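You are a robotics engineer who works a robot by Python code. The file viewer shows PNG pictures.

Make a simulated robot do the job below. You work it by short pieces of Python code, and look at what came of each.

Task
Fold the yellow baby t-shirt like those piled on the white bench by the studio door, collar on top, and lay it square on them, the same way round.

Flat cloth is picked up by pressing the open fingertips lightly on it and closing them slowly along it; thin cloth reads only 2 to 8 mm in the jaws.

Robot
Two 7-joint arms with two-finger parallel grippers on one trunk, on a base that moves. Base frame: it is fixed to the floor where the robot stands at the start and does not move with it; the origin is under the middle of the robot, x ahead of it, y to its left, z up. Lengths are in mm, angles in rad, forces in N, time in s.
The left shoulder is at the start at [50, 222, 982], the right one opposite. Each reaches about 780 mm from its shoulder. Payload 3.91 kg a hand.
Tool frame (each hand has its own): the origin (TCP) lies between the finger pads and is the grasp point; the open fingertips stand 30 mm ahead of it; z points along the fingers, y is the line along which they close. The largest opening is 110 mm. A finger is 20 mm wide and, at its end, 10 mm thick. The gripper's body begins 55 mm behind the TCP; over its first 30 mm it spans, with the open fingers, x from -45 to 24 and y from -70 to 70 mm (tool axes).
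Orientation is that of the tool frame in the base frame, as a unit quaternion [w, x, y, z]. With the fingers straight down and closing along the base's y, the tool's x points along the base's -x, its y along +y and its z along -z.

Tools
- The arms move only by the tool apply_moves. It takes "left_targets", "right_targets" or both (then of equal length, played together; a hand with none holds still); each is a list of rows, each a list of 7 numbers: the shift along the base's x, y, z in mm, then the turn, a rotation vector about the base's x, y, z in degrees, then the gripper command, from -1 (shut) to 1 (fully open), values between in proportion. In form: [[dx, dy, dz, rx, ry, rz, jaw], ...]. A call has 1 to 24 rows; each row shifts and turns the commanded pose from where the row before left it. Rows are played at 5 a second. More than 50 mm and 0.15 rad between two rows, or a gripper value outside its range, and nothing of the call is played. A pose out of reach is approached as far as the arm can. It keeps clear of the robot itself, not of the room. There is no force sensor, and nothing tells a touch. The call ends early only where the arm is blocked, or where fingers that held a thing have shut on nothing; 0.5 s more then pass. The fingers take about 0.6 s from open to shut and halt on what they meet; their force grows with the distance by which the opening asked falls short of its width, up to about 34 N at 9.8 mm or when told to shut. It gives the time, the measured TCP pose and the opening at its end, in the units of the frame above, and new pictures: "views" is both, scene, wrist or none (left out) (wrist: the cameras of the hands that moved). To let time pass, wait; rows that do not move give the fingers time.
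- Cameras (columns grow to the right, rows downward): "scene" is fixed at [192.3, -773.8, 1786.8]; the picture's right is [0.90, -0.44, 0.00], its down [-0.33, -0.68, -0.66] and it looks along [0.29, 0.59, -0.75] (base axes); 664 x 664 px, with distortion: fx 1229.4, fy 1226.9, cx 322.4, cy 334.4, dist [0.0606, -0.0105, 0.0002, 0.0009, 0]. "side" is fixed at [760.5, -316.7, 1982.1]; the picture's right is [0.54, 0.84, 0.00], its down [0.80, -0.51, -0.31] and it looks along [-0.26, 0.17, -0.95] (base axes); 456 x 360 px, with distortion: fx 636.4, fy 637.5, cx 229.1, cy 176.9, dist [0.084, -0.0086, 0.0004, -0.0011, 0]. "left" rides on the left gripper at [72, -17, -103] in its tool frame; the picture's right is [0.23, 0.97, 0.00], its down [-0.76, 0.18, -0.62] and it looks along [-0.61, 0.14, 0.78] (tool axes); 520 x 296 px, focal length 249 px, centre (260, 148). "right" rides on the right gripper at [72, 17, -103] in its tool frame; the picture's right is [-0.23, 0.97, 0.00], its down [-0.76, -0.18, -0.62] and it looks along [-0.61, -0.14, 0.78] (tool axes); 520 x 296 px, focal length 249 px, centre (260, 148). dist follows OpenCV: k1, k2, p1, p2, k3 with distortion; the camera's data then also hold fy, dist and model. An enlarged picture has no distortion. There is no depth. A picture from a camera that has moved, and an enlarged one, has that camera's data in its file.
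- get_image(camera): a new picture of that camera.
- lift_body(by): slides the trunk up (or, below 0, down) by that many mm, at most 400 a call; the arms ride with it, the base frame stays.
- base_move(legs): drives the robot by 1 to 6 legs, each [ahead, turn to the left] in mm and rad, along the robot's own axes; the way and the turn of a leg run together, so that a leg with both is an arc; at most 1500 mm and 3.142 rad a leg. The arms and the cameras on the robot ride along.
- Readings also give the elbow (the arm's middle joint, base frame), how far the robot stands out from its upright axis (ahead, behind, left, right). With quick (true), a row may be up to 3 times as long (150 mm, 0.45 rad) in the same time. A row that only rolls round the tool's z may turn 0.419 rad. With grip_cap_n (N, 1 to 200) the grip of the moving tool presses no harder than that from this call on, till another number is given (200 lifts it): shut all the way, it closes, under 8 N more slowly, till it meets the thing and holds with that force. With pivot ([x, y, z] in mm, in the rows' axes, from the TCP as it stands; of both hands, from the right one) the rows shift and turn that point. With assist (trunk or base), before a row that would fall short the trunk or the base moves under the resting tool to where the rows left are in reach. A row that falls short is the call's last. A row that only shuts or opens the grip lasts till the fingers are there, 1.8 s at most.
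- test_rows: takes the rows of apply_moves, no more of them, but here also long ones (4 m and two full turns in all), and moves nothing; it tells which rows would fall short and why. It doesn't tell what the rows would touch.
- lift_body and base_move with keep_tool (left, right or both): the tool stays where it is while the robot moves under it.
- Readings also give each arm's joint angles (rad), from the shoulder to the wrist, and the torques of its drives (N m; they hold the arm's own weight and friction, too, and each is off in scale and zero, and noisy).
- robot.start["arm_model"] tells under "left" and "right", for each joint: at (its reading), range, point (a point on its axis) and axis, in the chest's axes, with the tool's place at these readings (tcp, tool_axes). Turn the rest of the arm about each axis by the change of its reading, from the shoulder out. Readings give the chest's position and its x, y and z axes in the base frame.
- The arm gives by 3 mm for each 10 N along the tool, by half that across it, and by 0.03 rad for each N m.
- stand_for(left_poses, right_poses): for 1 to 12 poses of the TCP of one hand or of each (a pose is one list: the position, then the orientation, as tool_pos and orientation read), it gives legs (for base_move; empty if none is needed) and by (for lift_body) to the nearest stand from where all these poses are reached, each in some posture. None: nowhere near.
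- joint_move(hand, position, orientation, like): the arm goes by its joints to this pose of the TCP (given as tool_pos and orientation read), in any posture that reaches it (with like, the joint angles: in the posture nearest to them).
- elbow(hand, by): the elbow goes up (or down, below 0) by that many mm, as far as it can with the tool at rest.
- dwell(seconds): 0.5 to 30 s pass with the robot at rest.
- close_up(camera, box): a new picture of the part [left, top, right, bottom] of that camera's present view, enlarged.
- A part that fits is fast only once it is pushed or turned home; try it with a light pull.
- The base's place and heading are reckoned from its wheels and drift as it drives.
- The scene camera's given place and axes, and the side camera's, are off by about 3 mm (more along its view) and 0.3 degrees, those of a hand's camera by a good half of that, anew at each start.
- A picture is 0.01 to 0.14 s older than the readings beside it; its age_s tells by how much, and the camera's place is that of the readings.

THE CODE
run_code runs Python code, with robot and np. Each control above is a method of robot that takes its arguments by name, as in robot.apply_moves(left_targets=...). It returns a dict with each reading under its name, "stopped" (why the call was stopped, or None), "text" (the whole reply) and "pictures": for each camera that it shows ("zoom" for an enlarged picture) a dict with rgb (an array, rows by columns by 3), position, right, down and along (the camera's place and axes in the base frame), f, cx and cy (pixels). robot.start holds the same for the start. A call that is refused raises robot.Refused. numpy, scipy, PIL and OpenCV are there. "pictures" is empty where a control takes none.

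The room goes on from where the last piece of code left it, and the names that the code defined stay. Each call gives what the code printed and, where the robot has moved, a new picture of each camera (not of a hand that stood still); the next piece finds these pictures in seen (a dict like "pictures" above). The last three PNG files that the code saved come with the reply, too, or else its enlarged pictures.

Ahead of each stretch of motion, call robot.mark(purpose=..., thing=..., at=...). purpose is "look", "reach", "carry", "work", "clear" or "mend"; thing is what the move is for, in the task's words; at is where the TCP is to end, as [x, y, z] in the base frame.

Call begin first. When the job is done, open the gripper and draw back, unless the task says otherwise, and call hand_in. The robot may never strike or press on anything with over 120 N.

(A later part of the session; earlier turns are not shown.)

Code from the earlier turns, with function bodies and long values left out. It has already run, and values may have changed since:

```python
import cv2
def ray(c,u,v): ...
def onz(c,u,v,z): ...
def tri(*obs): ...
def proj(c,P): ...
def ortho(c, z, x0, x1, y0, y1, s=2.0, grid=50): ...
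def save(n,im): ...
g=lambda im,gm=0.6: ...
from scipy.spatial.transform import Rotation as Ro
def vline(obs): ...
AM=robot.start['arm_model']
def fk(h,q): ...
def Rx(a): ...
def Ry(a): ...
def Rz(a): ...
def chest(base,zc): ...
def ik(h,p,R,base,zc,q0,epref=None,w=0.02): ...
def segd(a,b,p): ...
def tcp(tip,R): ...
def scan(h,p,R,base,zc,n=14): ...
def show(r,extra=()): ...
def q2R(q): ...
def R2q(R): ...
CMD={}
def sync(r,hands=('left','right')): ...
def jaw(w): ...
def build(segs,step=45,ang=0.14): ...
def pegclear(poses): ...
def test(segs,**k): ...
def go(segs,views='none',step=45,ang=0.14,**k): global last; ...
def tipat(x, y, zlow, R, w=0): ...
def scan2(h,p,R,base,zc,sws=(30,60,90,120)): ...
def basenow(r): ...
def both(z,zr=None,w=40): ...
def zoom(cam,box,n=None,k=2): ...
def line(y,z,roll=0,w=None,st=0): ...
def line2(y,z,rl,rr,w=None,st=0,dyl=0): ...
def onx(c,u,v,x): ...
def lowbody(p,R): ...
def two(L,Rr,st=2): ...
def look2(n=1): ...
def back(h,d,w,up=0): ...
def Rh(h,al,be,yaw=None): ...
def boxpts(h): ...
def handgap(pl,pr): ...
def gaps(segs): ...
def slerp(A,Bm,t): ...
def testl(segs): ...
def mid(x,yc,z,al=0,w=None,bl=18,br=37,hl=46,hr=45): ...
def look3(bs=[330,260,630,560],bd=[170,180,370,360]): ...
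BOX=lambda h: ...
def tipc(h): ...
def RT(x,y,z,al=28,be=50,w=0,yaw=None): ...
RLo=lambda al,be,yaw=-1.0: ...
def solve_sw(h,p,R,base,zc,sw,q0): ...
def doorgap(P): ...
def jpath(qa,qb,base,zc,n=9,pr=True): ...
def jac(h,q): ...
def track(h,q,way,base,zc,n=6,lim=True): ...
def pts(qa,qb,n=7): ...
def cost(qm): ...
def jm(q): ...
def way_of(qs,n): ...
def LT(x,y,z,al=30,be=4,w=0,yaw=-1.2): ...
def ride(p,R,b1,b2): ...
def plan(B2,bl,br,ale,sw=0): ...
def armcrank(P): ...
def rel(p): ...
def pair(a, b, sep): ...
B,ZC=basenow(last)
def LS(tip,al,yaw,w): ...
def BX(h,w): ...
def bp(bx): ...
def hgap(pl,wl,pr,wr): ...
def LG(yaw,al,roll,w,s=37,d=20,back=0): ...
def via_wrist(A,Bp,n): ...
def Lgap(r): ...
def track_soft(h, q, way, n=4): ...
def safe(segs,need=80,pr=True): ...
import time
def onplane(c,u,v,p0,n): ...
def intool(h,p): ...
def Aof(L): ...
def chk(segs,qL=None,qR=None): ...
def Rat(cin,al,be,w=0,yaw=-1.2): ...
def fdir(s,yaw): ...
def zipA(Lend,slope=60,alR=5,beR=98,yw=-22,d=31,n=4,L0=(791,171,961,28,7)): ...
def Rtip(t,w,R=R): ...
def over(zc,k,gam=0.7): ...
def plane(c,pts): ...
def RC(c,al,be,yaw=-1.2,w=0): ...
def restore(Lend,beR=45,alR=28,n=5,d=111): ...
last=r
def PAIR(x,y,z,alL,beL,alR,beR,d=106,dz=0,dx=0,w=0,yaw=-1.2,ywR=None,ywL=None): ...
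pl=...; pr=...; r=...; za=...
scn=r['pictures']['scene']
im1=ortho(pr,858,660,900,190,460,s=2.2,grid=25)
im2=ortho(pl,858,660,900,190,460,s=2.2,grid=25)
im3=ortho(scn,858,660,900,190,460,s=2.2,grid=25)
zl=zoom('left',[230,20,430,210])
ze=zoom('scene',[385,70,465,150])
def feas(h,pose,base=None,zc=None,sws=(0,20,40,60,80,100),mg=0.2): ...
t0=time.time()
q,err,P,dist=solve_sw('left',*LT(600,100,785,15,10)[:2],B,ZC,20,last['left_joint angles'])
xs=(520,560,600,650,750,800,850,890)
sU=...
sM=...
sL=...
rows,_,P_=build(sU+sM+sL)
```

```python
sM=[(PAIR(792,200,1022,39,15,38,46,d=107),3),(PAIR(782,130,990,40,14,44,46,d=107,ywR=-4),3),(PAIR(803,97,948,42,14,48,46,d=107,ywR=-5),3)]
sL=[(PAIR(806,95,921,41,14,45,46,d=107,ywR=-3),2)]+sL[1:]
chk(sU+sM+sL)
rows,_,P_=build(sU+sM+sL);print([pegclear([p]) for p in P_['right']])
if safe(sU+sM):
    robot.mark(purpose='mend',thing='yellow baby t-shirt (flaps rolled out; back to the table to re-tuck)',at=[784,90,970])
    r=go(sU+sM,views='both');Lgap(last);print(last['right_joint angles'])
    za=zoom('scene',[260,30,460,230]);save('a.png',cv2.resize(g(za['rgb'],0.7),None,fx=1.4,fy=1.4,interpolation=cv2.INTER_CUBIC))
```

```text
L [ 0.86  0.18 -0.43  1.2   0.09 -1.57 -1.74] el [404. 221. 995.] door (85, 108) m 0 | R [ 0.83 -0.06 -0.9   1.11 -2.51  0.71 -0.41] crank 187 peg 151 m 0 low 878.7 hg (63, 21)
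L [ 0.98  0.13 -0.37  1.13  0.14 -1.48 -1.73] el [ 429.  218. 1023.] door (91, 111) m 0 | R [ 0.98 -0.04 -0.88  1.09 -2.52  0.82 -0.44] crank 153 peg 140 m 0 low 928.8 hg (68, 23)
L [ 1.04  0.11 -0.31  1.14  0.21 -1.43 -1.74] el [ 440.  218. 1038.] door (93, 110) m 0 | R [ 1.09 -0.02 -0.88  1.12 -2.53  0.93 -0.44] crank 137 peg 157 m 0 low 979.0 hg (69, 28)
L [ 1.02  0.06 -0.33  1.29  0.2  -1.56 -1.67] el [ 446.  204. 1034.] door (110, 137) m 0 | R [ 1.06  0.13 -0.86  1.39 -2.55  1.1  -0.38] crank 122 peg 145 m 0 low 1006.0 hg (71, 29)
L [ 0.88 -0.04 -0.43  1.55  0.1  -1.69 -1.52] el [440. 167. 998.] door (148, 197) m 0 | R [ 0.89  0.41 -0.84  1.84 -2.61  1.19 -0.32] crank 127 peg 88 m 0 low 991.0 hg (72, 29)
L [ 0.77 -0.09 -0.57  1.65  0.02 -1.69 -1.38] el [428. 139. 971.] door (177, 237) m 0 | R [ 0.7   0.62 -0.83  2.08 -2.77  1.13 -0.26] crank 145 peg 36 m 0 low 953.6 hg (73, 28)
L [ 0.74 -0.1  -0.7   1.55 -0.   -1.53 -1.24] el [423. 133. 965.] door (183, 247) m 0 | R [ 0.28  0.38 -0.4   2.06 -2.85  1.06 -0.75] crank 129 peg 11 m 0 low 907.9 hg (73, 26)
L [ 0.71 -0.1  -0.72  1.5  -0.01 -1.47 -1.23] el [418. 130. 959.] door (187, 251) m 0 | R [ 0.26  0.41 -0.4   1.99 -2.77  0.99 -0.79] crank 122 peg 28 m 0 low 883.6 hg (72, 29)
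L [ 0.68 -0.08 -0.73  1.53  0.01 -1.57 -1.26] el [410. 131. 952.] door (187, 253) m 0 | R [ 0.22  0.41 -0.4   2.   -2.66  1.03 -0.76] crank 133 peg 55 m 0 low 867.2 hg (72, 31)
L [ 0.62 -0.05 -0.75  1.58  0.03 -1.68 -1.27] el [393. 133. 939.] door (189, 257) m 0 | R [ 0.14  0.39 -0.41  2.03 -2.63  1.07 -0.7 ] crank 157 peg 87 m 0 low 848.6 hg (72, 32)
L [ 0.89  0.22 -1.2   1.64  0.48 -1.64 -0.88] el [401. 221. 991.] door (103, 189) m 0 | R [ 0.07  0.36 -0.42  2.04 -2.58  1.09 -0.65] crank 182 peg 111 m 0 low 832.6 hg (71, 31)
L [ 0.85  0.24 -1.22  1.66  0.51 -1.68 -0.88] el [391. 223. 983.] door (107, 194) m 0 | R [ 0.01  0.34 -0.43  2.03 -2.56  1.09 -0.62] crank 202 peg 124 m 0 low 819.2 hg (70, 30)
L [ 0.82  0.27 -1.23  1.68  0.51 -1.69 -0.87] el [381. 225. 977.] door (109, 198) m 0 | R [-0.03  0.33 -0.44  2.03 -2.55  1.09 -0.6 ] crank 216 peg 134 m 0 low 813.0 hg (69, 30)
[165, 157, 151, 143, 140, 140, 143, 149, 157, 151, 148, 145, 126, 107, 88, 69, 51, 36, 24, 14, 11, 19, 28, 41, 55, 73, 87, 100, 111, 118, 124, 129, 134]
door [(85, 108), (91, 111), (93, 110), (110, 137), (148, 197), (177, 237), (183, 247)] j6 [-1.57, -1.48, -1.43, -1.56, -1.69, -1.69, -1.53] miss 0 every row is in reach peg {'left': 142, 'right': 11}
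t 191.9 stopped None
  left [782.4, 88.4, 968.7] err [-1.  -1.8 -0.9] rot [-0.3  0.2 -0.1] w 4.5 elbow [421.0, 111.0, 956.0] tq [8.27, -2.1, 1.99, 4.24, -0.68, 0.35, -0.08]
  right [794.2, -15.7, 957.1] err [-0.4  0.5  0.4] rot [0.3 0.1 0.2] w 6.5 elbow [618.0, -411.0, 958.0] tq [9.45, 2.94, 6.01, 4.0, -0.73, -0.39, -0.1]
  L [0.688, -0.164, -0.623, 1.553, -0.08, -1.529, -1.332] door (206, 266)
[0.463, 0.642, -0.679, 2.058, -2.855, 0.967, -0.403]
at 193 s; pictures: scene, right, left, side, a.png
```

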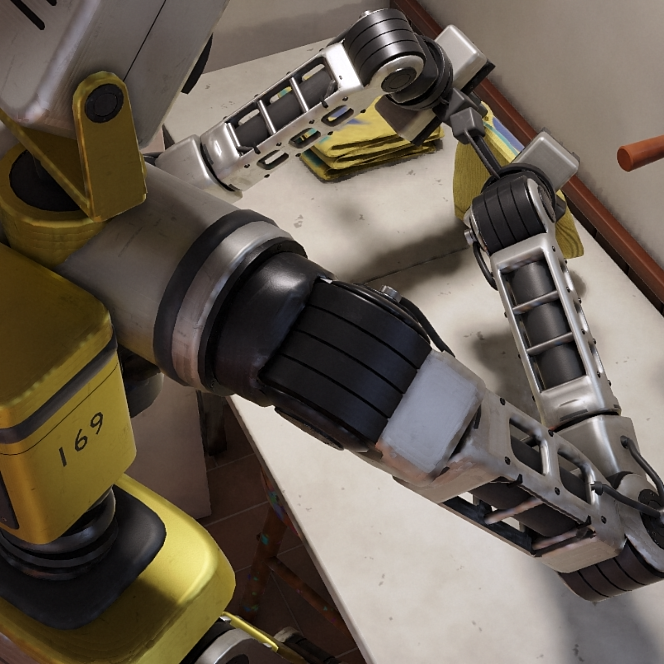

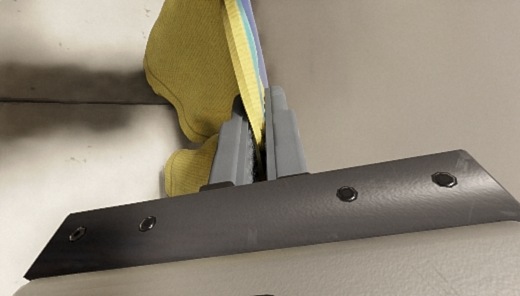

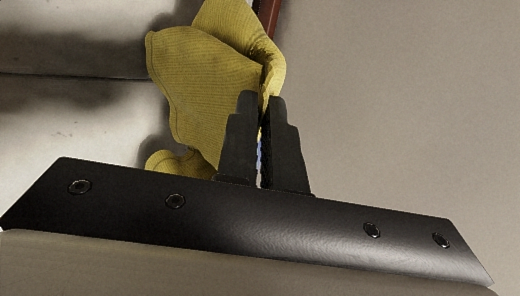

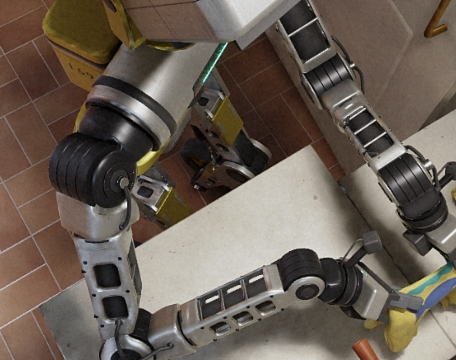

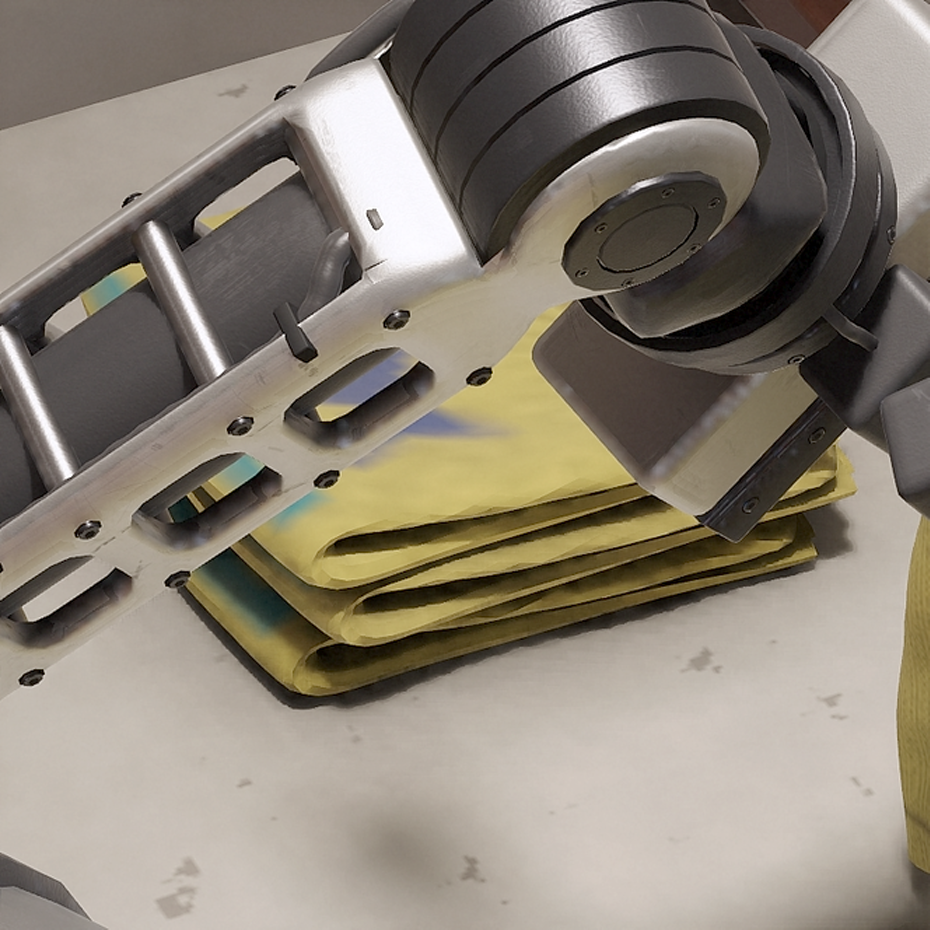

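```python
chk(sL)
if safe(sL):
    robot.mark(purpose='mend',thing='yellow baby t-shirt (lay on the table)',at=[649,88,827])
    r=go(sL,views='both');Lgap(last);print(last['right_joint angles'])
    pr=r['pictures']['right'];pl=r['pictures']['left'];scn=r['pictures']['scene'];sdn=r['pictures']['side']
    save('a.png',g(np.hstack([ortho(c,zz,600,880,-150,200,s=1.6,grid=50) for c,zz in((pl,790),(pr,790),(scn,785))]),0.8))
```

```text
L [ 0.66 -0.16 -0.64  1.5  -0.09 -1.47 -1.32] el [415. 109. 952.] door (208, 268) m 0 | R [ 0.44  0.66 -0.69  1.99 -2.79  0.88 -0.43] crank 122 peg 28 m 0 low 883.6 hg (72, 29)
L [ 0.63 -0.14 -0.65  1.53 -0.07 -1.57 -1.34] el [407. 109. 944.] door (209, 270) m 0 | R [ 0.41  0.67 -0.71  2.   -2.67  0.88 -0.41] crank 133 peg 55 m 0 low 867.2 hg (72, 31)
L [ 0.56 -0.11 -0.66  1.58 -0.06 -1.68 -1.36] el [390. 110. 932.] door (212, 274) m 0 | R [ 0.34  0.66 -0.72  2.03 -2.62  0.9  -0.35] crank 157 peg 87 m 0 low 848.6 hg (72, 32)
L [ 0.42 -0.16 -0.58  1.64 -0.18 -1.72 -1.5 ] el [364.  80. 912.] door (243, 296) m 3 | R [ 0.27  0.64 -0.73  2.04 -2.57  0.91 -0.3 ] crank 182 peg 111 m 0 low 832.6 hg (71, 31)
L [ 0.33 -0.16 -0.55  1.65 -0.23 -1.72 -1.54] el [344.  70. 902.] door (253, 301) m 9 | R [ 0.22  0.63 -0.75  2.03 -2.54  0.89 -0.27] crank 202 peg 124 m 0 low 819.2 hg (70, 30)
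L [ 0.27 -0.16 -0.54  1.68 -0.26 -1.72 -1.58] el [329.  62. 895.] door (259, 305) m 10 | R [ 0.19  0.61 -0.76  2.03 -2.54  0.89 -0.25] crank 216 peg 134 m 0 low 813.0 hg (69, 30)
door [(208, 268), (209, 270), (212, 274), (243, 296), (253, 301), (259, 305)] j6 [-1.47, -1.57, -1.68, -1.72, -1.72, -1.72] miss 10 every row is in reach peg {'left': 136, 'right': 19}
t 195.8 stopped None
  left [648.7, 86.7, 828.2] err [-0.1 -1.2  1. ] rot [-0.4 -0.6 -0.2] w 4.5 elbow [341.0, 112.0, 903.0] tq [5.39, -0.66, 1.05, 3.48, -0.61, -0.25, -0.02]
  right [651.2, -17.6, 820.5] err [1.  0.2 2.1] rot [ 0.1 -0.6  0. ] w 6.8 elbow [558.0, -433.0, 927.0] tq [6.18, 2.08, 3.18, 4.14, 0.22, -0.12, 0.04]
  L [0.393, -0.026, -0.696, 1.695, -0.049, -1.808, -1.388] door (223, 285)
[0.183, 0.611, -0.752, 2.039, -2.546, 0.892, -0.264]
Traceback (most recent call last):
  File "code111", line 5, in <module>
    pr=r['pictures']['right'];pl=r['pictures']['left'];scn=r['pictures']['scene'];sdn=r['pictures']['side']
                                                                                      ~~~~~~~~~~~~~^^^^^^^^
KeyError: 'side'
at 196 s; pictures: scene, right, left, side
```

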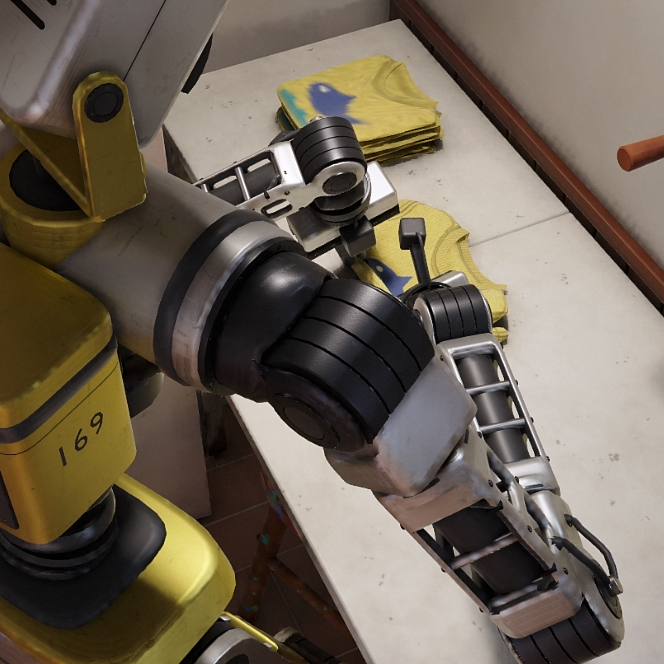

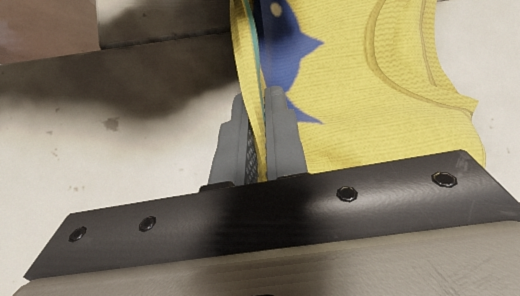

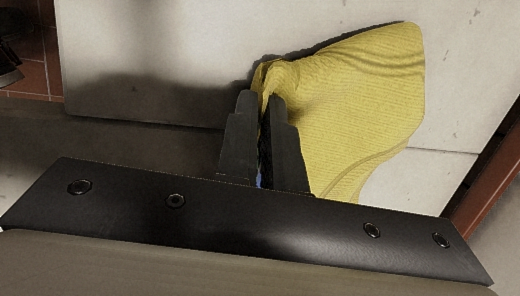

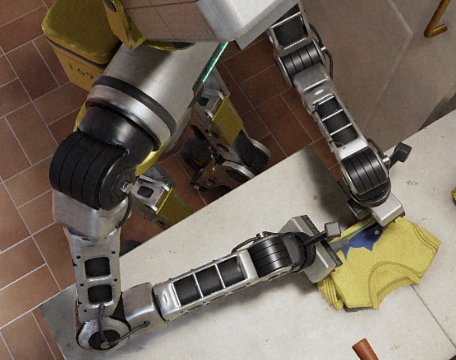

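```python
pr=seen['right'];pl=seen['left'];scn=seen['scene'];sdn=seen['side']
zs_=zoom('side',[310,200,450,320]);save('b.png',cv2.resize(g(zs_['rgb'],0.85),None,fx=2.2,fy=2.2,interpolation=cv2.INTER_CUBIC))
zq=zoom('scene',[350,190,530,370]);save('c.png',cv2.resize(g(zq['rgb'],0.85),None,fx=1.3,fy=1.3,interpolation=cv2.INTER_CUBIC))
save('a.png',g(np.hstack([ortho(c,zz,600,860,-110,190,s=2,grid=50) for c,zz in((pl,795),(pr,795),(zs_,790))]),0.8))
```

```text
at 196 s; pictures: b.png, c.png, a.png
```

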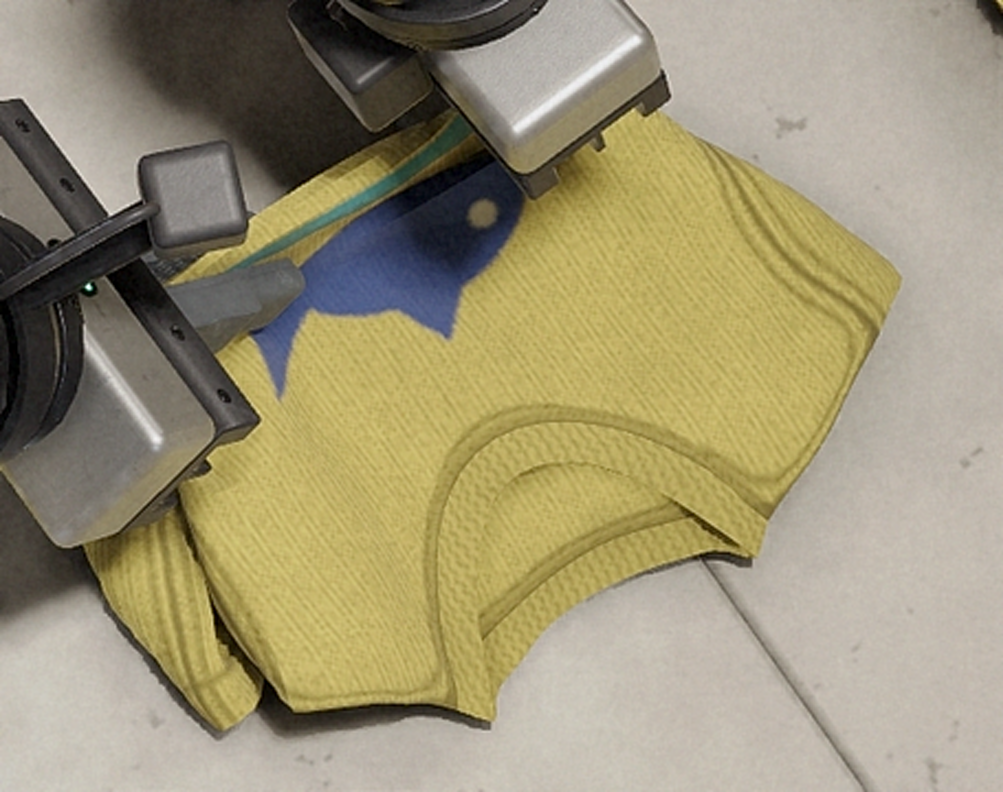

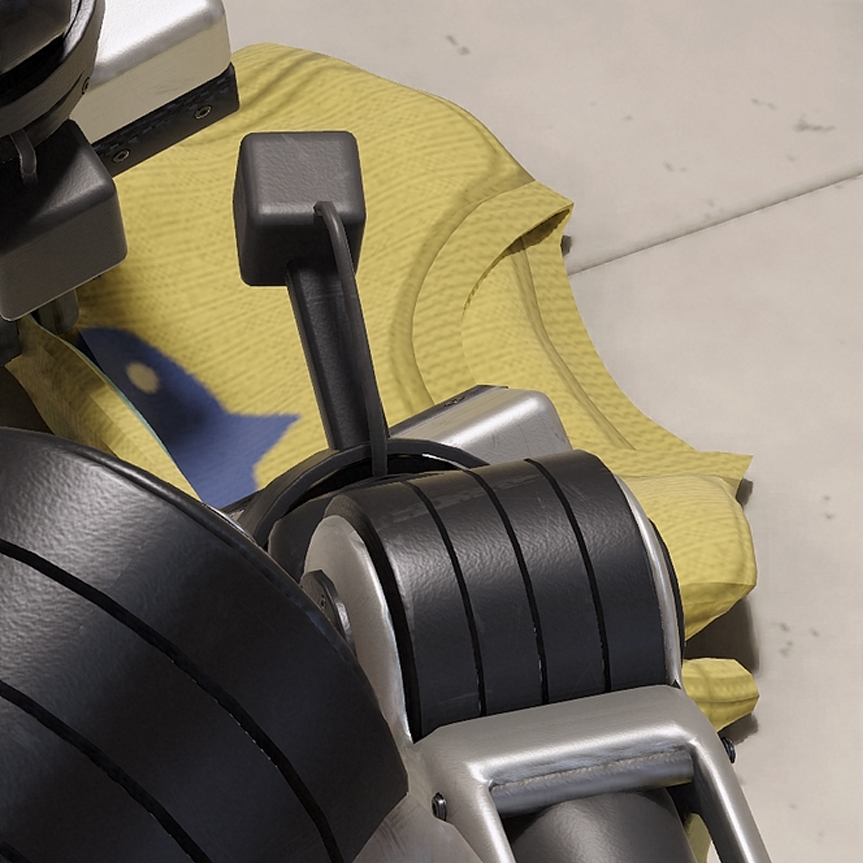

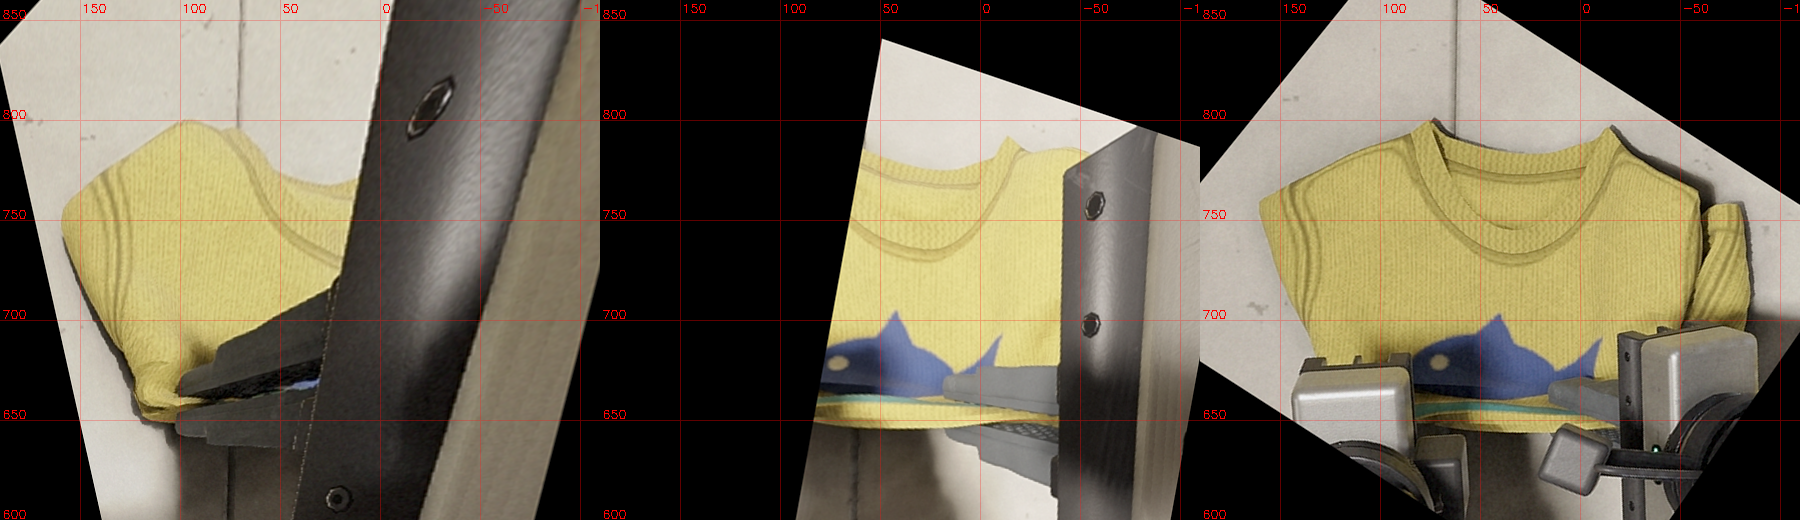

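```python
def HL(x,y,z,al,be,yaw,w): return LT(x,y,z,al,be,w,yaw)
def HR(x,y,z,al,be,yaw,w): return RT(x,y,z,al,be,w,yaw)
pL,RL,_=CMD['left'];pR,RR_,_=CMD['right']
s_rel=[({'left':(pL,RL,28),'right':(pR,RR_,28)},1),({'left':back('left',45,30),'right':back('right',35,30,up=22)},3),
       ({'left':HL(775,99,835,6,5,8,32),'right':HR(768,-28,835,0,36,-8,32)},5)]
s_dn=[({'left':HL(782,99,784,3,5,8,32),'right':HR(773,-28,788,0,36,-8,32)},4)]
s_pe=[({'left':HL(765,96,840,8,5,8,0),'right':HR(760,-32,842,3,34,-2,0)},3),({'left':HL(700,82,890,18,3,10,0),'right':HR(708,-46,890,5,30,4,0)},3),
      ({'left':HL(620,62,880,22,0,14,0),'right':HR(642,-62,880,5,26,10,0)},3),({'left':HL(560,45,835,20,-3,16,0),'right':HR(594,-76,835,2,24,14,0)},3),({'left':HL(528,36,795,15,-5,18,0),'right':HR(566,-82,797,0,22,18,0)},3)]
oL,oR=chk(s_rel+s_dn+s_pe)
print([o[1][3].round().tolist() for o in oR])
test(s_rel+s_dn)
def testlong(segs):
    rows={h:[] for h in('left','right')};cur={h:CMD[h] for h in rows}
    for s,_ in segs:
        for h in rows:
            t=s.get(h,cur[h]);rows[h].append([*map(float,t[0]-cur[h][0]),*map(float,np.degrees(Ro.from_matrix(t[1]@cur[h][1].T).as_rotvec())),0]);cur[h]=t
    print(robot.test_rows(left_targets=rows['left'],right_targets=rows['right'])['text'])
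testlong(s_rel+s_dn+s_pe)
```

```text
L [ 0.36 -0.07 -0.65  1.68 -0.12 -1.81 -1.45] el [340.  97. 901.] door (235, 292) m 0 | R [ 0.18  0.61 -0.75  2.03 -2.54  0.89 -0.26] crank 216 peg 134 m 0 low 813.0 hg (69, 30)
L [ 0.31 -0.1  -0.62  1.79 -0.18 -1.81 -1.5 ] el [330.  83. 896.] door (248, 303) m 23 | R [ 0.17  0.71 -0.69  2.21 -2.48  0.99 -0.2 ] crank 205 peg 130 m 0 low 859.1 hg (82, 43)
L [ 1.12 -0.1  -1.1   0.85  0.77 -1.57 -1.1 ] el [ 477.  156. 1051.] door (163, 208) m 0 | R [ 0.49  0.65 -0.65  1.8  -2.16  1.18 -0.28] crank 79 peg -8 m 0 low 877.3 hg (98, 62)
L [ 1.65 -0.1  -2.57  0.51  2.23 -0.97 -0.87] el [ 497.  175. 1178.] door (150, 172) m 203 | R [ 0.45  0.62 -0.67  1.69 -2.17  1.07 -0.37] crank 109 peg 9 m 0 low 830.3 hg (98, 61)
L [ 1.67 -0.1  -2.24  1.01  1.88 -1.01 -0.88] el [ 499.  170. 1188.] door (155, 189) m 0 | R [ 0.52  0.67 -0.67  1.84 -2.14  1.22 -0.36] crank 77 peg 1 m 0 low 883.5 hg (104, 57)
L [ 1.99  0.05 -2.34  1.67  1.63 -0.75 -0.32] el [ 463.  201. 1282.] door (116, 171) m 0 | R [ 0.57  0.73 -0.69  2.09 -2.12  1.41 -0.25] crank 119 peg 46 m 0 low 934.7 hg (106, 54)
L [ 2.09  0.06 -2.41  2.06  1.19 -0.7   0.31] el [ 449.  201. 1307.] door (114, 177) m 0 | R [ 0.51  0.75 -0.76  2.27 -2.18  1.49 -0.18] crank 175 peg 102 m 0 low 930.3 hg (105, 49)
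L [ 1.93  0.1  -2.43  2.21  0.88 -0.81  0.61] el [ 460.  218. 1263.] door (98, 156) m 0 | R [ 0.39  0.76 -0.85  2.3  -2.27  1.44 -0.2 ] crank 207 peg 139 m 0 low 891.8 hg (106, 53)
L [ 1.8   0.11 -2.47  2.2   0.79 -0.8   0.67] el [ 466.  227. 1224.] door (91, 146) m 0 | R [ 0.34  0.74 -0.94  2.26 -2.33  1.4  -0.25] crank 230 peg 152 m 0 low 859.0 hg (105, 50)
[[557.0, -433.0, 927.0], [566.0, -458.0, 944.0], [624.0, -411.0, 965.0], [613.0, -407.0, 954.0], [630.0, -414.0, 972.0], [639.0, -423.0, 986.0], [630.0, -432.0, 981.0], [608.0, -445.0, 968.0], [595.0, -446.0, 958.0]]
rows 13 peg {'left': 141, 'right': -8}
every row is in reach
every row is in reach
at 196 s; pictures: scene, side
```

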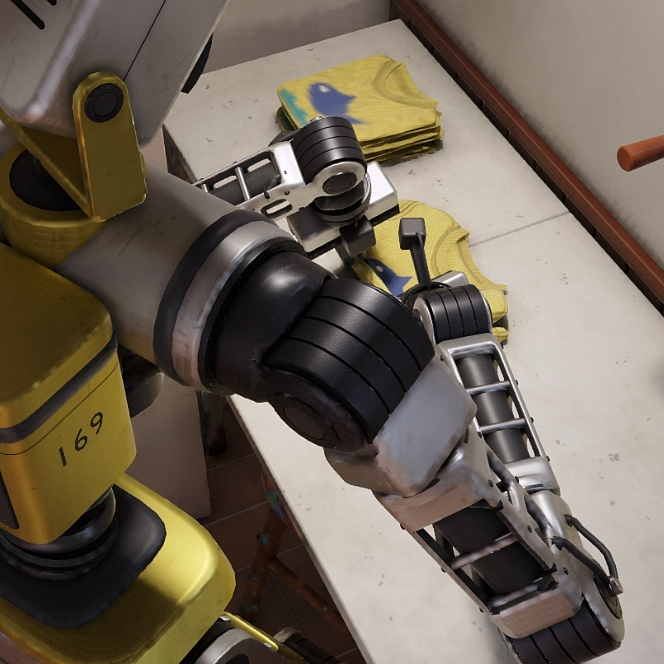

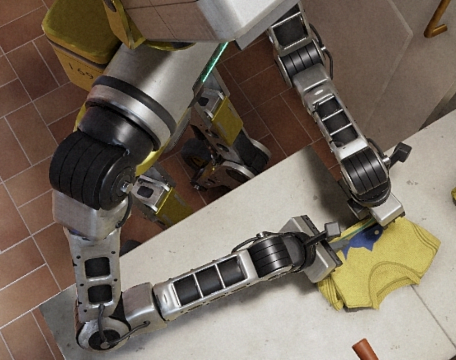

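```python
def swscan(h,pose,sws=(0,15,30,45,60,75,90)):
    q0=np.array(last[h+'_joint angles']);rg=np.array(AM[h]['range']);o=[]
    for sw in sws:
        q,err,P,dist=solve_sw(h,pose[0],pose[1],B,ZC,sw,q0);q0=q
        m=np.minimum(q-rg[:,0],rg[:,1]-q);o.append('%d:j%d %.2f g%d%s'%(sw,m.argmin()+1,m.min(),min(doorgap(P)) if h=='left' else armcrank(P),'' if err<0.02 else ' X'))
    return ' | '.join(o)
for nm,p in [('far12',HL(782,99,784,12,5,8,32)),('far20',HL(782,99,784,20,5,8,32)),('mid',HL(700,82,890,30,3,10,0)),('mid2',HL(620,62,880,35,0,14,0)),('near',HL(528,36,795,25,-5,18,0)),('near15',HL(528,36,786,12,-5,18,0)),('near0',HL(528,36,786,3,-10,18,0)),('close end',HL(829,136,795,25,0,18,0)),('close end35',HL(829,136,795,35,0,18,0))]:
    print(nm,swscan('left',p))
for nm,p in [('far',HR(773,-28,788,0,36,-22,32)),('farhov',HR(765,-28,825,3,38,-24,32)),('near',HR(566,-82,790,0,22,18,0)),('near10',HR(566,-82,790,10,22,18,0)),('close end',HR(868,18,795,30,30,18,0)),('close arc',HR(820,5,860,35,30,18,0))]:
    print(nm,swscan('right',p),pegclear([p[:2]]))
```

```text
far12 0:j2 0.05 g244 | 15:j2 0.15 g217 | 30:j2 0.23 g192 | 45:j2 0.29 g171 | 60:j2 0.34 g155 | 75:j2 0.36 g147 | 90:j2 0.36 g145
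far20 0:j2 0.09 g245 | 15:j2 0.21 g212 | 30:j2 0.31 g180 | 45:j2 0.39 g152 | 60:j2 0.44 g131 | 75:j2 0.46 g119 | 90:j2 0.46 g117
mid 0:j2 0.18 g256 | 15:j6 0.23 g210 | 30:j6 0.26 g159 | 45:j6 0.32 g114 | 60:j6 0.42 g79 | 75:j6 0.55 g54 | 90:j4 0.67 g40
mid2 0:j6 0.27 g274 | 15:j6 0.24 g237 | 30:j6 0.24 g189 | 45:j6 0.28 g143 | 60:j4 0.32 g103 | 75:j4 0.32 g71 | 90:j4 0.32 g47
near 0:j4 0.24 g286 | 15:j4 0.24 g265 | 30:j4 0.24 g230 | 45:j4 0.24 g188 | 60:j4 0.24 g144 | 75:j4 0.24 g102 | 90:j4 0.24 g61
near15 0:j6 0.14 g269 | 15:j6 0.16 g245 | 30:j6 0.22 g210 | 45:j6 0.32 g170 | 60:j4 0.36 g130 | 75:j4 0.36 g94 | 90:j4 0.36 g61
near0 0:j6 0.03 g242 | 15:j6 0.08 g224 | 30:j6 0.19 g193 | 45:j6 0.33 g158 | 60:j4 0.44 g124 | 75:j4 0.44 g93 | 90:j4 0.44 g67
close end 0:j2 0.09 g229 X | 15:j2 0.19 g203 X | 30:j2 0.27 g179 X | 45:j2 0.33 g159 X | 60:j2 0.38 g143 | 75:j2 0.40 g134 | 90:j2 0.40 g132
close end35 0:j2 0.13 g232 | 15:j2 0.24 g202 | 30:j2 0.34 g171 | 45:j2 0.42 g144 | 60:j2 0.48 g123 | 75:j2 0.50 g110 | 90:j2 0.50 g106
far 0:j5 0.09 g126 | 15:j5 0.22 g126 | 30:j5 0.33 g126 | 45:j5 0.42 g126 | 60:j5 0.49 g126 | 75:j5 0.53 g126 | 90:j5 0.54 g126 30
farhov 0:j5 0.03 g126 | 15:j5 0.15 g126 | 30:j5 0.25 g126 | 45:j5 0.33 g126 | 60:j5 0.39 g126 | 75:j5 0.42 g126 | 90:j5 0.41 g126 38
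near 0:j5 0.08 g231 | 15:j5 0.24 g231 | 30:j4 0.27 g231 | 45:j4 0.27 g231 | 60:j4 0.27 g231 | 75:j4 0.27 g229 | 90:j4 0.27 g220 153
near10 0:j5 0.03 g266 | 15:j5 0.07 g266 | 30:j5 0.16 g266 | 45:j4 0.18 g266 | 60:j4 0.18 g266 | 75:j4 0.18 g259 | 90:j4 0.18 g242 194
close end 0:j5 0.18 g97 | 15:j5 0.32 g97 | 30:j5 0.46 g97 | 45:j5 0.59 g96 | 60:j5 0.70 g94 | 75:j5 0.81 g90 | 90:j5 0.91 g84 6
close arc 0:j5 0.12 g74 | 15:j5 0.24 g74 | 30:j5 0.35 g74 | 45:j5 0.43 g74 | 60:j5 0.50 g74 | 75:j5 0.53 g74 | 90:j5 0.53 g74 3
at 196 s; pictures: none, as the robot has not moved
```

```python
s_rel=[({'left':(pL,RL,28),'right':(pR,RR_,28)},1),({'left':back('left',40,30),'right':back('right',30,30,up=20)},3),
       ({'left':HL(776,99,828,13,5,8,30),'right':HR(766,-29,828,2,38,-22,30)},5)]
test(s_rel)
robot.mark(purpose='mend',thing='yellow baby t-shirt (open it by the shoulders)',at=[770,96,857])
r=go(s_rel,views='both');Lgap(last);print(last['right_joint angles'])
pr=r['pictures']['right'];pl=r['pictures']['left']
save('a.png',g(np.hstack([ortho(c,zz,700,840,-100,180,s=3,grid=25) for c,zz in((pl,793),(pr,793))]),0.8))
save('b.png',cv2.resize(g(pr['rgb'],0.8),None,fx=2,fy=2,interpolation=cv2.INTER_CUBIC));save('c.png',cv2.resize(g(pl['rgb'],0.7),None,fx=2,fy=2,interpolation=cv2.INTER_CUBIC))
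```

```text
rows 9 peg {'left': 144, 'right': 29}
every row is in reach
t 198.5 stopped None
  left [769.2, 94.4, 857.0] err [-0.5 -1.1 -0.1] rot [ 0.1  0.  -0.2] w 30.5 elbow [448.0, 103.0, 985.0] tq [8.62, -3.06, 0.66, 4.92, -0.13, 0.18, -0.1]
  right [759.1, -45.3, 853.0] err [0.8 0.5 1.4] rot [-0.1 -0.1 -0.1] w 30.8 elbow [596.0, -409.0, 940.0] tq [9.06, 1.52, 4.33, 4.58, -0.11, -0.75, 0.01]
  L [0.805, -0.236, -0.557, 1.042, 0.11, -1.641, -1.323] door (212, 260)
[0.361, 0.588, -0.59, 1.916, -2.471, 1.182, 0.002]
at 199 s; pictures: scene, right, left, side, a.png, b.png, c.png
```

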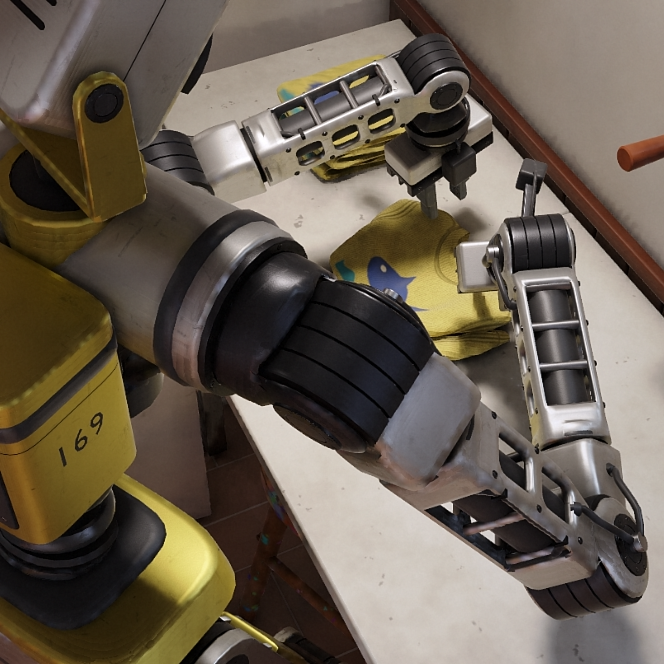

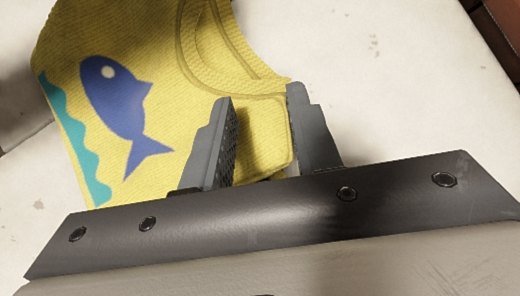

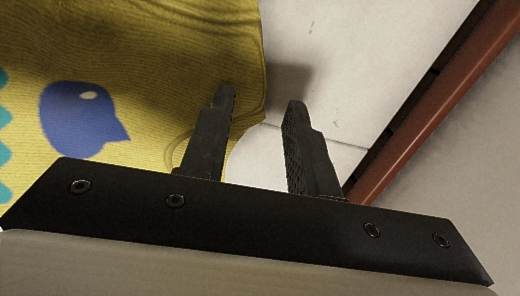

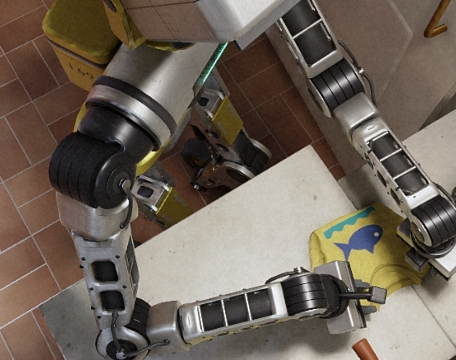

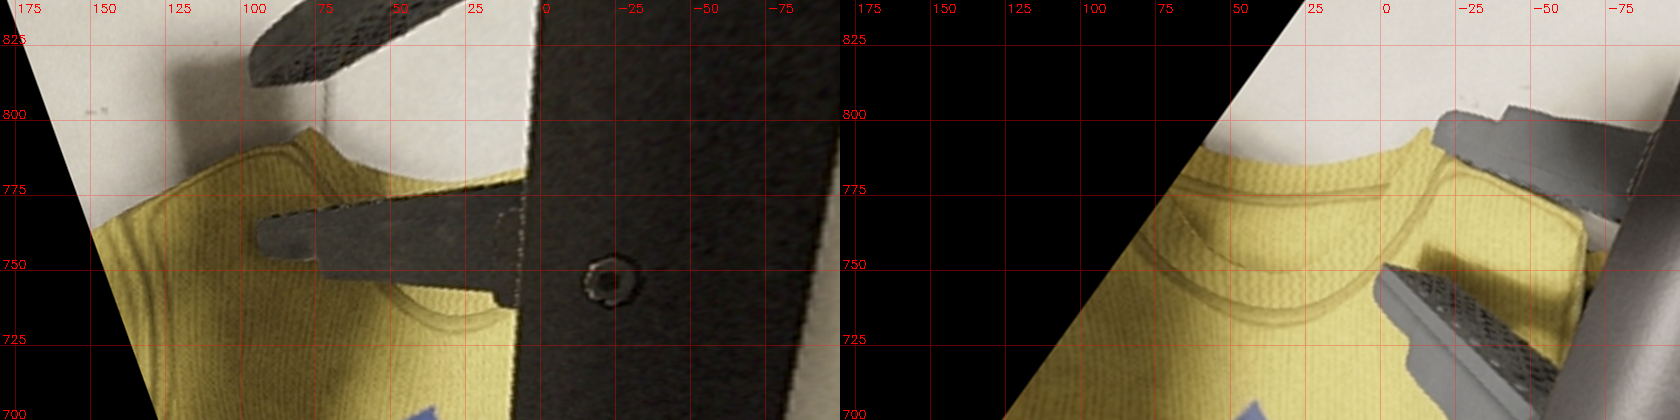

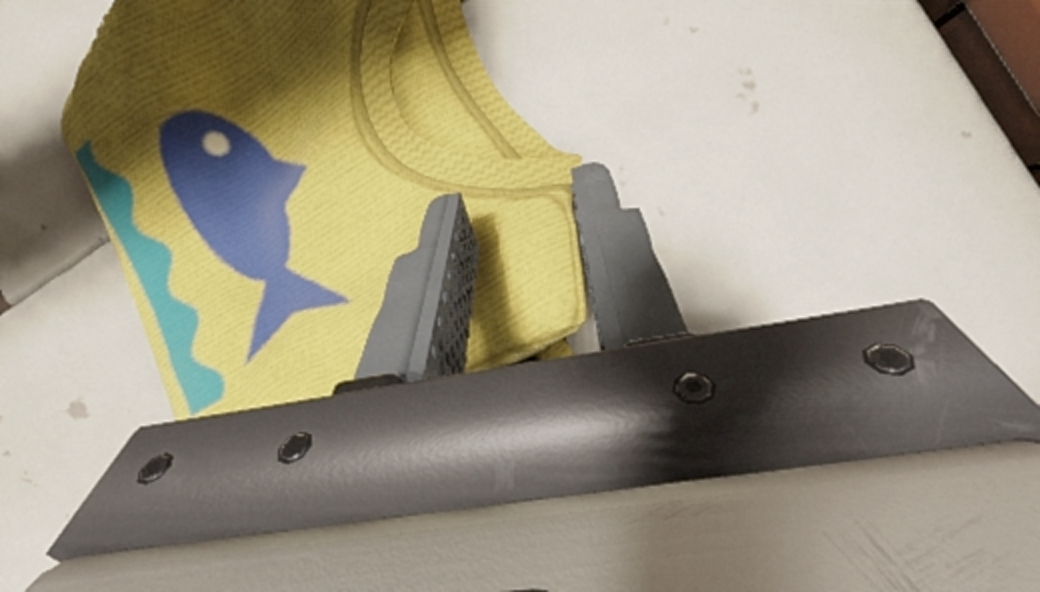

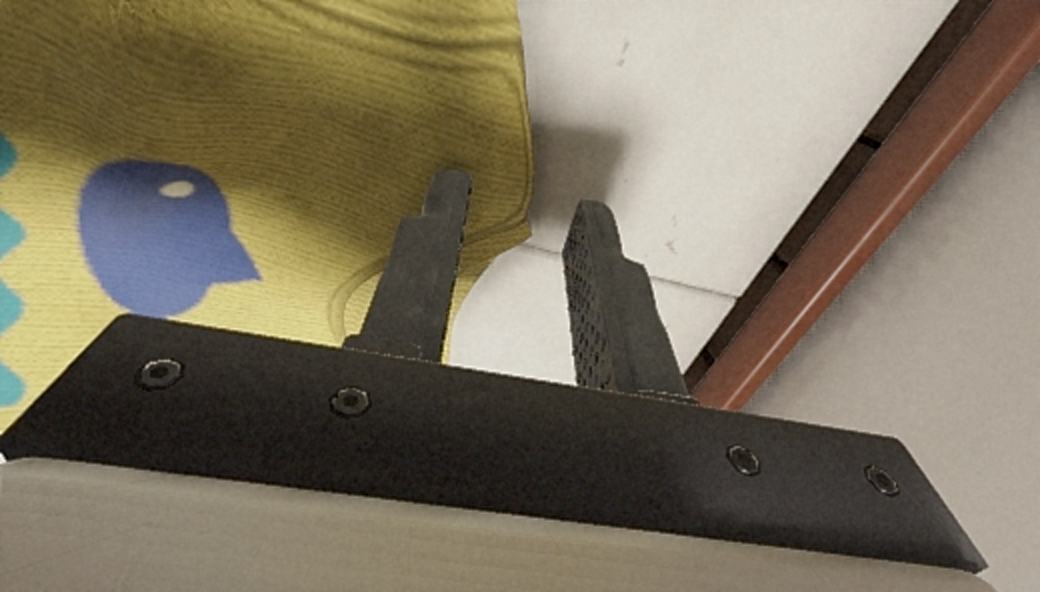

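```python
s_dn=[({'left':HL(781,99,800,8,5,10,30),'right':HR(775,-29,802,1,38,-22,30)},2),({'left':HL(781,99,786,6,5,10,30),'right':HR(775,-29,788.5,1,38,-22,30)},3)]
s_cl=[({'left':HL(780,99,784.5,6,5,10,0),'right':HR(774,-29,788,1,38,-22,0)},6),({},2)]
test(s_dn+s_cl)
r=go(s_dn);Lgap(last)
r=go(s_cl)
s_up=[({'left':HL(762,97,828,13,5,9,0),'right':HR(758,-30,830,3,37,-18,0)},4)]
r=go(s_up,views='both');Lgap(last)
zq=zoom('scene',[350,170,550,370]);save('a.png',cv2.resize(g(zq['rgb'],0.85),None,fx=1.3,fy=1.3,interpolation=cv2.INTER_CUBIC))
```

```text
rows 13 peg {'left': 142, 'right': 29}
every row is in reach
t 200.0 stopped None
  left [778.4, 95.8, 818.8] err [ 0.  -0.1  3.1] rot [-0.1 -0.1 -0.1] w 30.5 elbow [474.0, 91.0, 1020.0] tq [7.75, -3.07, 0.27, 3.02, 0.15, 0.17, -0.06]
  right [768.1, -45.9, 815.1] err [0.4 0.1 3. ] rot [ 0.2 -0.1  0.1] w 30.8 elbow [588.0, -408.0, 935.0] tq [7.38, 2.43, 3.45, 3.39, 0.01, -0.37, -0.1]
  L [0.937, -0.318, -0.522, 0.641, 0.134, -1.51, -1.323] door (226, 267)
t 207.5 stopped None
  left [777.2, 95.4, 817.9] err [-0.2 -0.5  3.7] rot [-0.1  0.  -0.1] w 6.2 elbow [473.0, 92.0, 1018.0] tq [8.04, -1.9, -0.27, 3.41, -0.15, 0.05, -0.07]
  right [766.6, -45.3, 814.4] err [-0.1  0.7  2.8] rot [ 0.3 -0.2 -0.1] w 0.0 elbow [588.0, -408.0, 934.0] tq [8.08, 2.64, 3.89, 3.3, -0.21, -0.22, -0.06]
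t 208.9 stopped None
  left [755.3, 93.9, 856.7] err [-0.5  0.5 -0.4] rot [-0.   0.4  0.2] w 2.8 elbow [438.0, 104.0, 973.0] tq [8.68, -3.84, 0.77, 4.34, -0.05, 0.16, -0.11]
  right [751.7, -46.4, 854.4] err [0.5 0.4 0.5] rot [ 0.1 -0.2 -0. ] w 0.0 elbow [600.0, -413.0, 945.0] tq [8.78, 1.98, 4.61, 4.01, 0.0, -0.76, -0.05]
  L [0.756, -0.215, -0.564, 1.134, 0.099, -1.688, -1.295] door (211, 261)
at 209 s; pictures: scene, right, left, side, a.png
```

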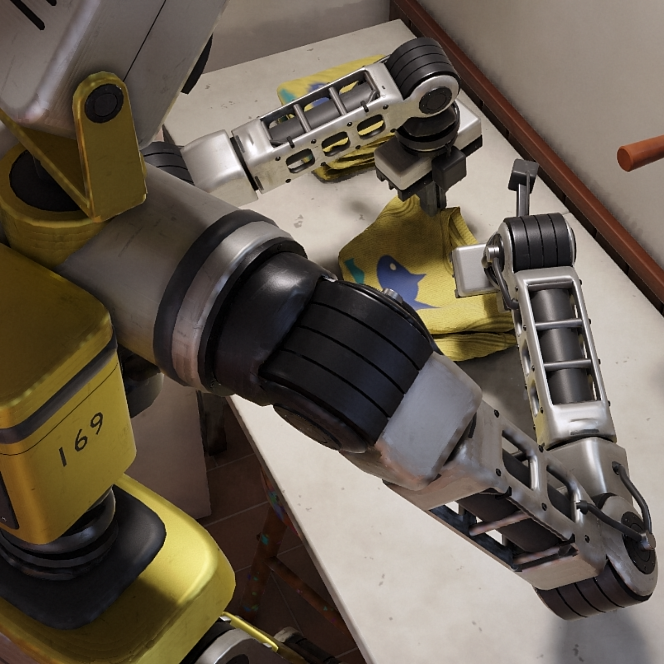

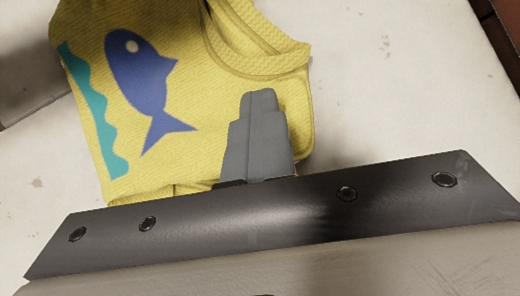

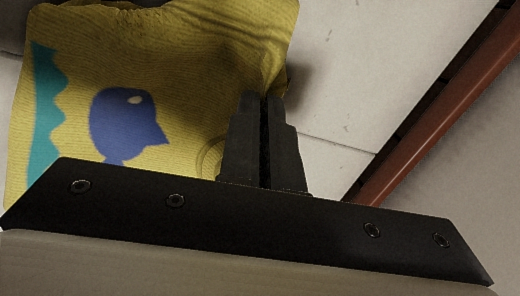

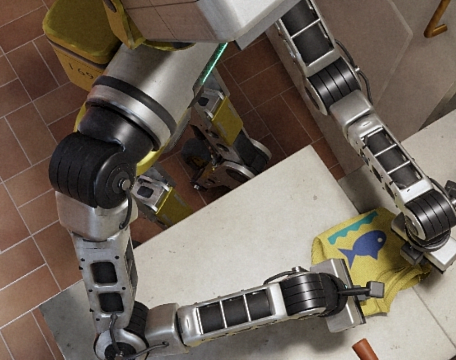

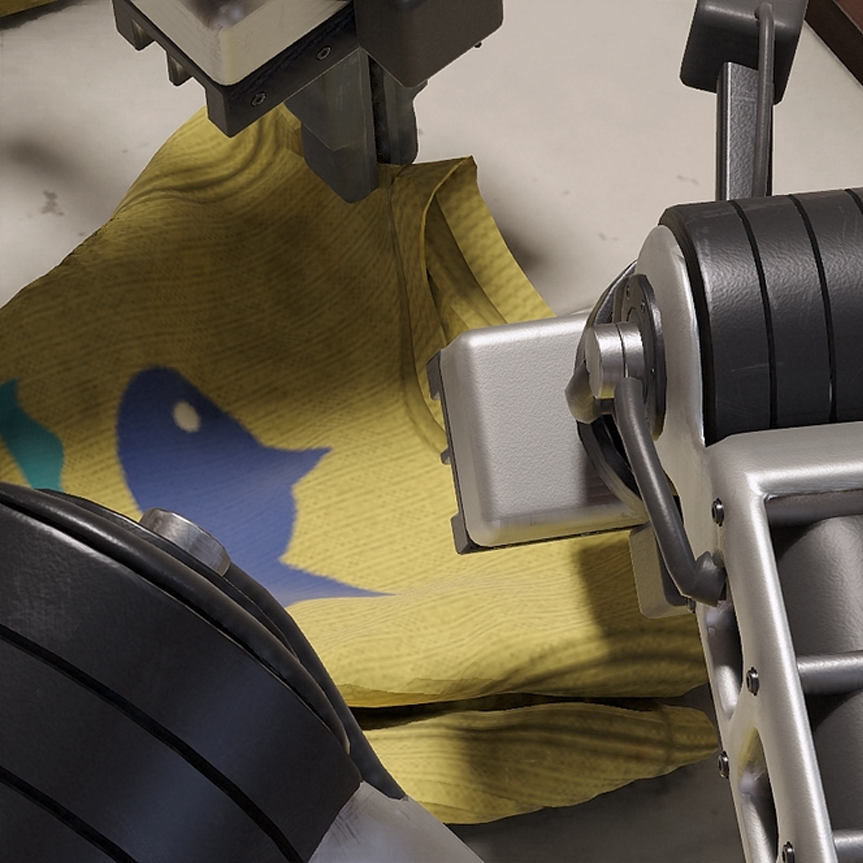

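```python
pr=r['pictures']['right'];pl=r['pictures']['left']
save('a.png',g(np.hstack([ortho(c,zz,700,840,-100,60,s=3.5,grid=25) for c,zz in((pr,790),(pr,800))]),0.8))
for al,be,yw_ in((6,26,-25),(8,28,-22),(4,30,-28)):
    sg=[({'right':HR(760,-34,825,al,be,yw_,50)},3),({'right':HR(762,-34,790,al,be,yw_,50)},3)]
    chk(sg)
```

```text
L [ 0.75 -0.21 -0.56  1.14  0.1  -1.68 -1.3 ] el [438. 104. 973.] door (211, 261) m 0 | R [ 0.48  0.52 -0.69  1.9  -2.58  1.46  0.12] crank 119 peg 46 m 0 low 873.9 hg (93, 37)
L [ 0.75 -0.21 -0.56  1.14  0.1  -1.68 -1.3 ] el [438. 104. 973.] door (211, 261) m 0 | R [ 0.44  0.51 -0.71  1.82 -2.62  1.36  0.1 ] crank 132 peg 48 m 0 low 838.9 hg (103, 39)
L [ 0.75 -0.21 -0.56  1.14  0.1  -1.68 -1.3 ] el [438. 104. 973.] door (211, 261) m 0 | R [ 0.46  0.54 -0.7   1.92 -2.59  1.41  0.07] crank 123 peg 50 m 0 low 868.5 hg (95, 39)
L [ 0.75 -0.21 -0.56  1.14  0.1  -1.68 -1.3 ] el [438. 104. 973.] door (211, 261) m 0 | R [ 0.42  0.53 -0.72  1.84 -2.63  1.3   0.05] crank 136 peg 53 m 0 low 833.5 hg (105, 40)
L [ 0.75 -0.21 -0.56  1.14  0.1  -1.68 -1.3 ] el [438. 104. 973.] door (211, 261) m 0 | R [ 0.42  0.53 -0.65  1.93 -2.59  1.39  0.16] crank 123 peg 41 m 0 low 871.0 hg (92, 49)
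L [ 0.75 -0.21 -0.56  1.14  0.1  -1.68 -1.3 ] el [438. 104. 973.] door (211, 261) m 0 | R [ 0.38  0.52 -0.67  1.85 -2.63  1.28  0.14] crank 137 peg 46 m 0 low 836.0 hg (101, 50)
at 209 s; pictures: a.png
```

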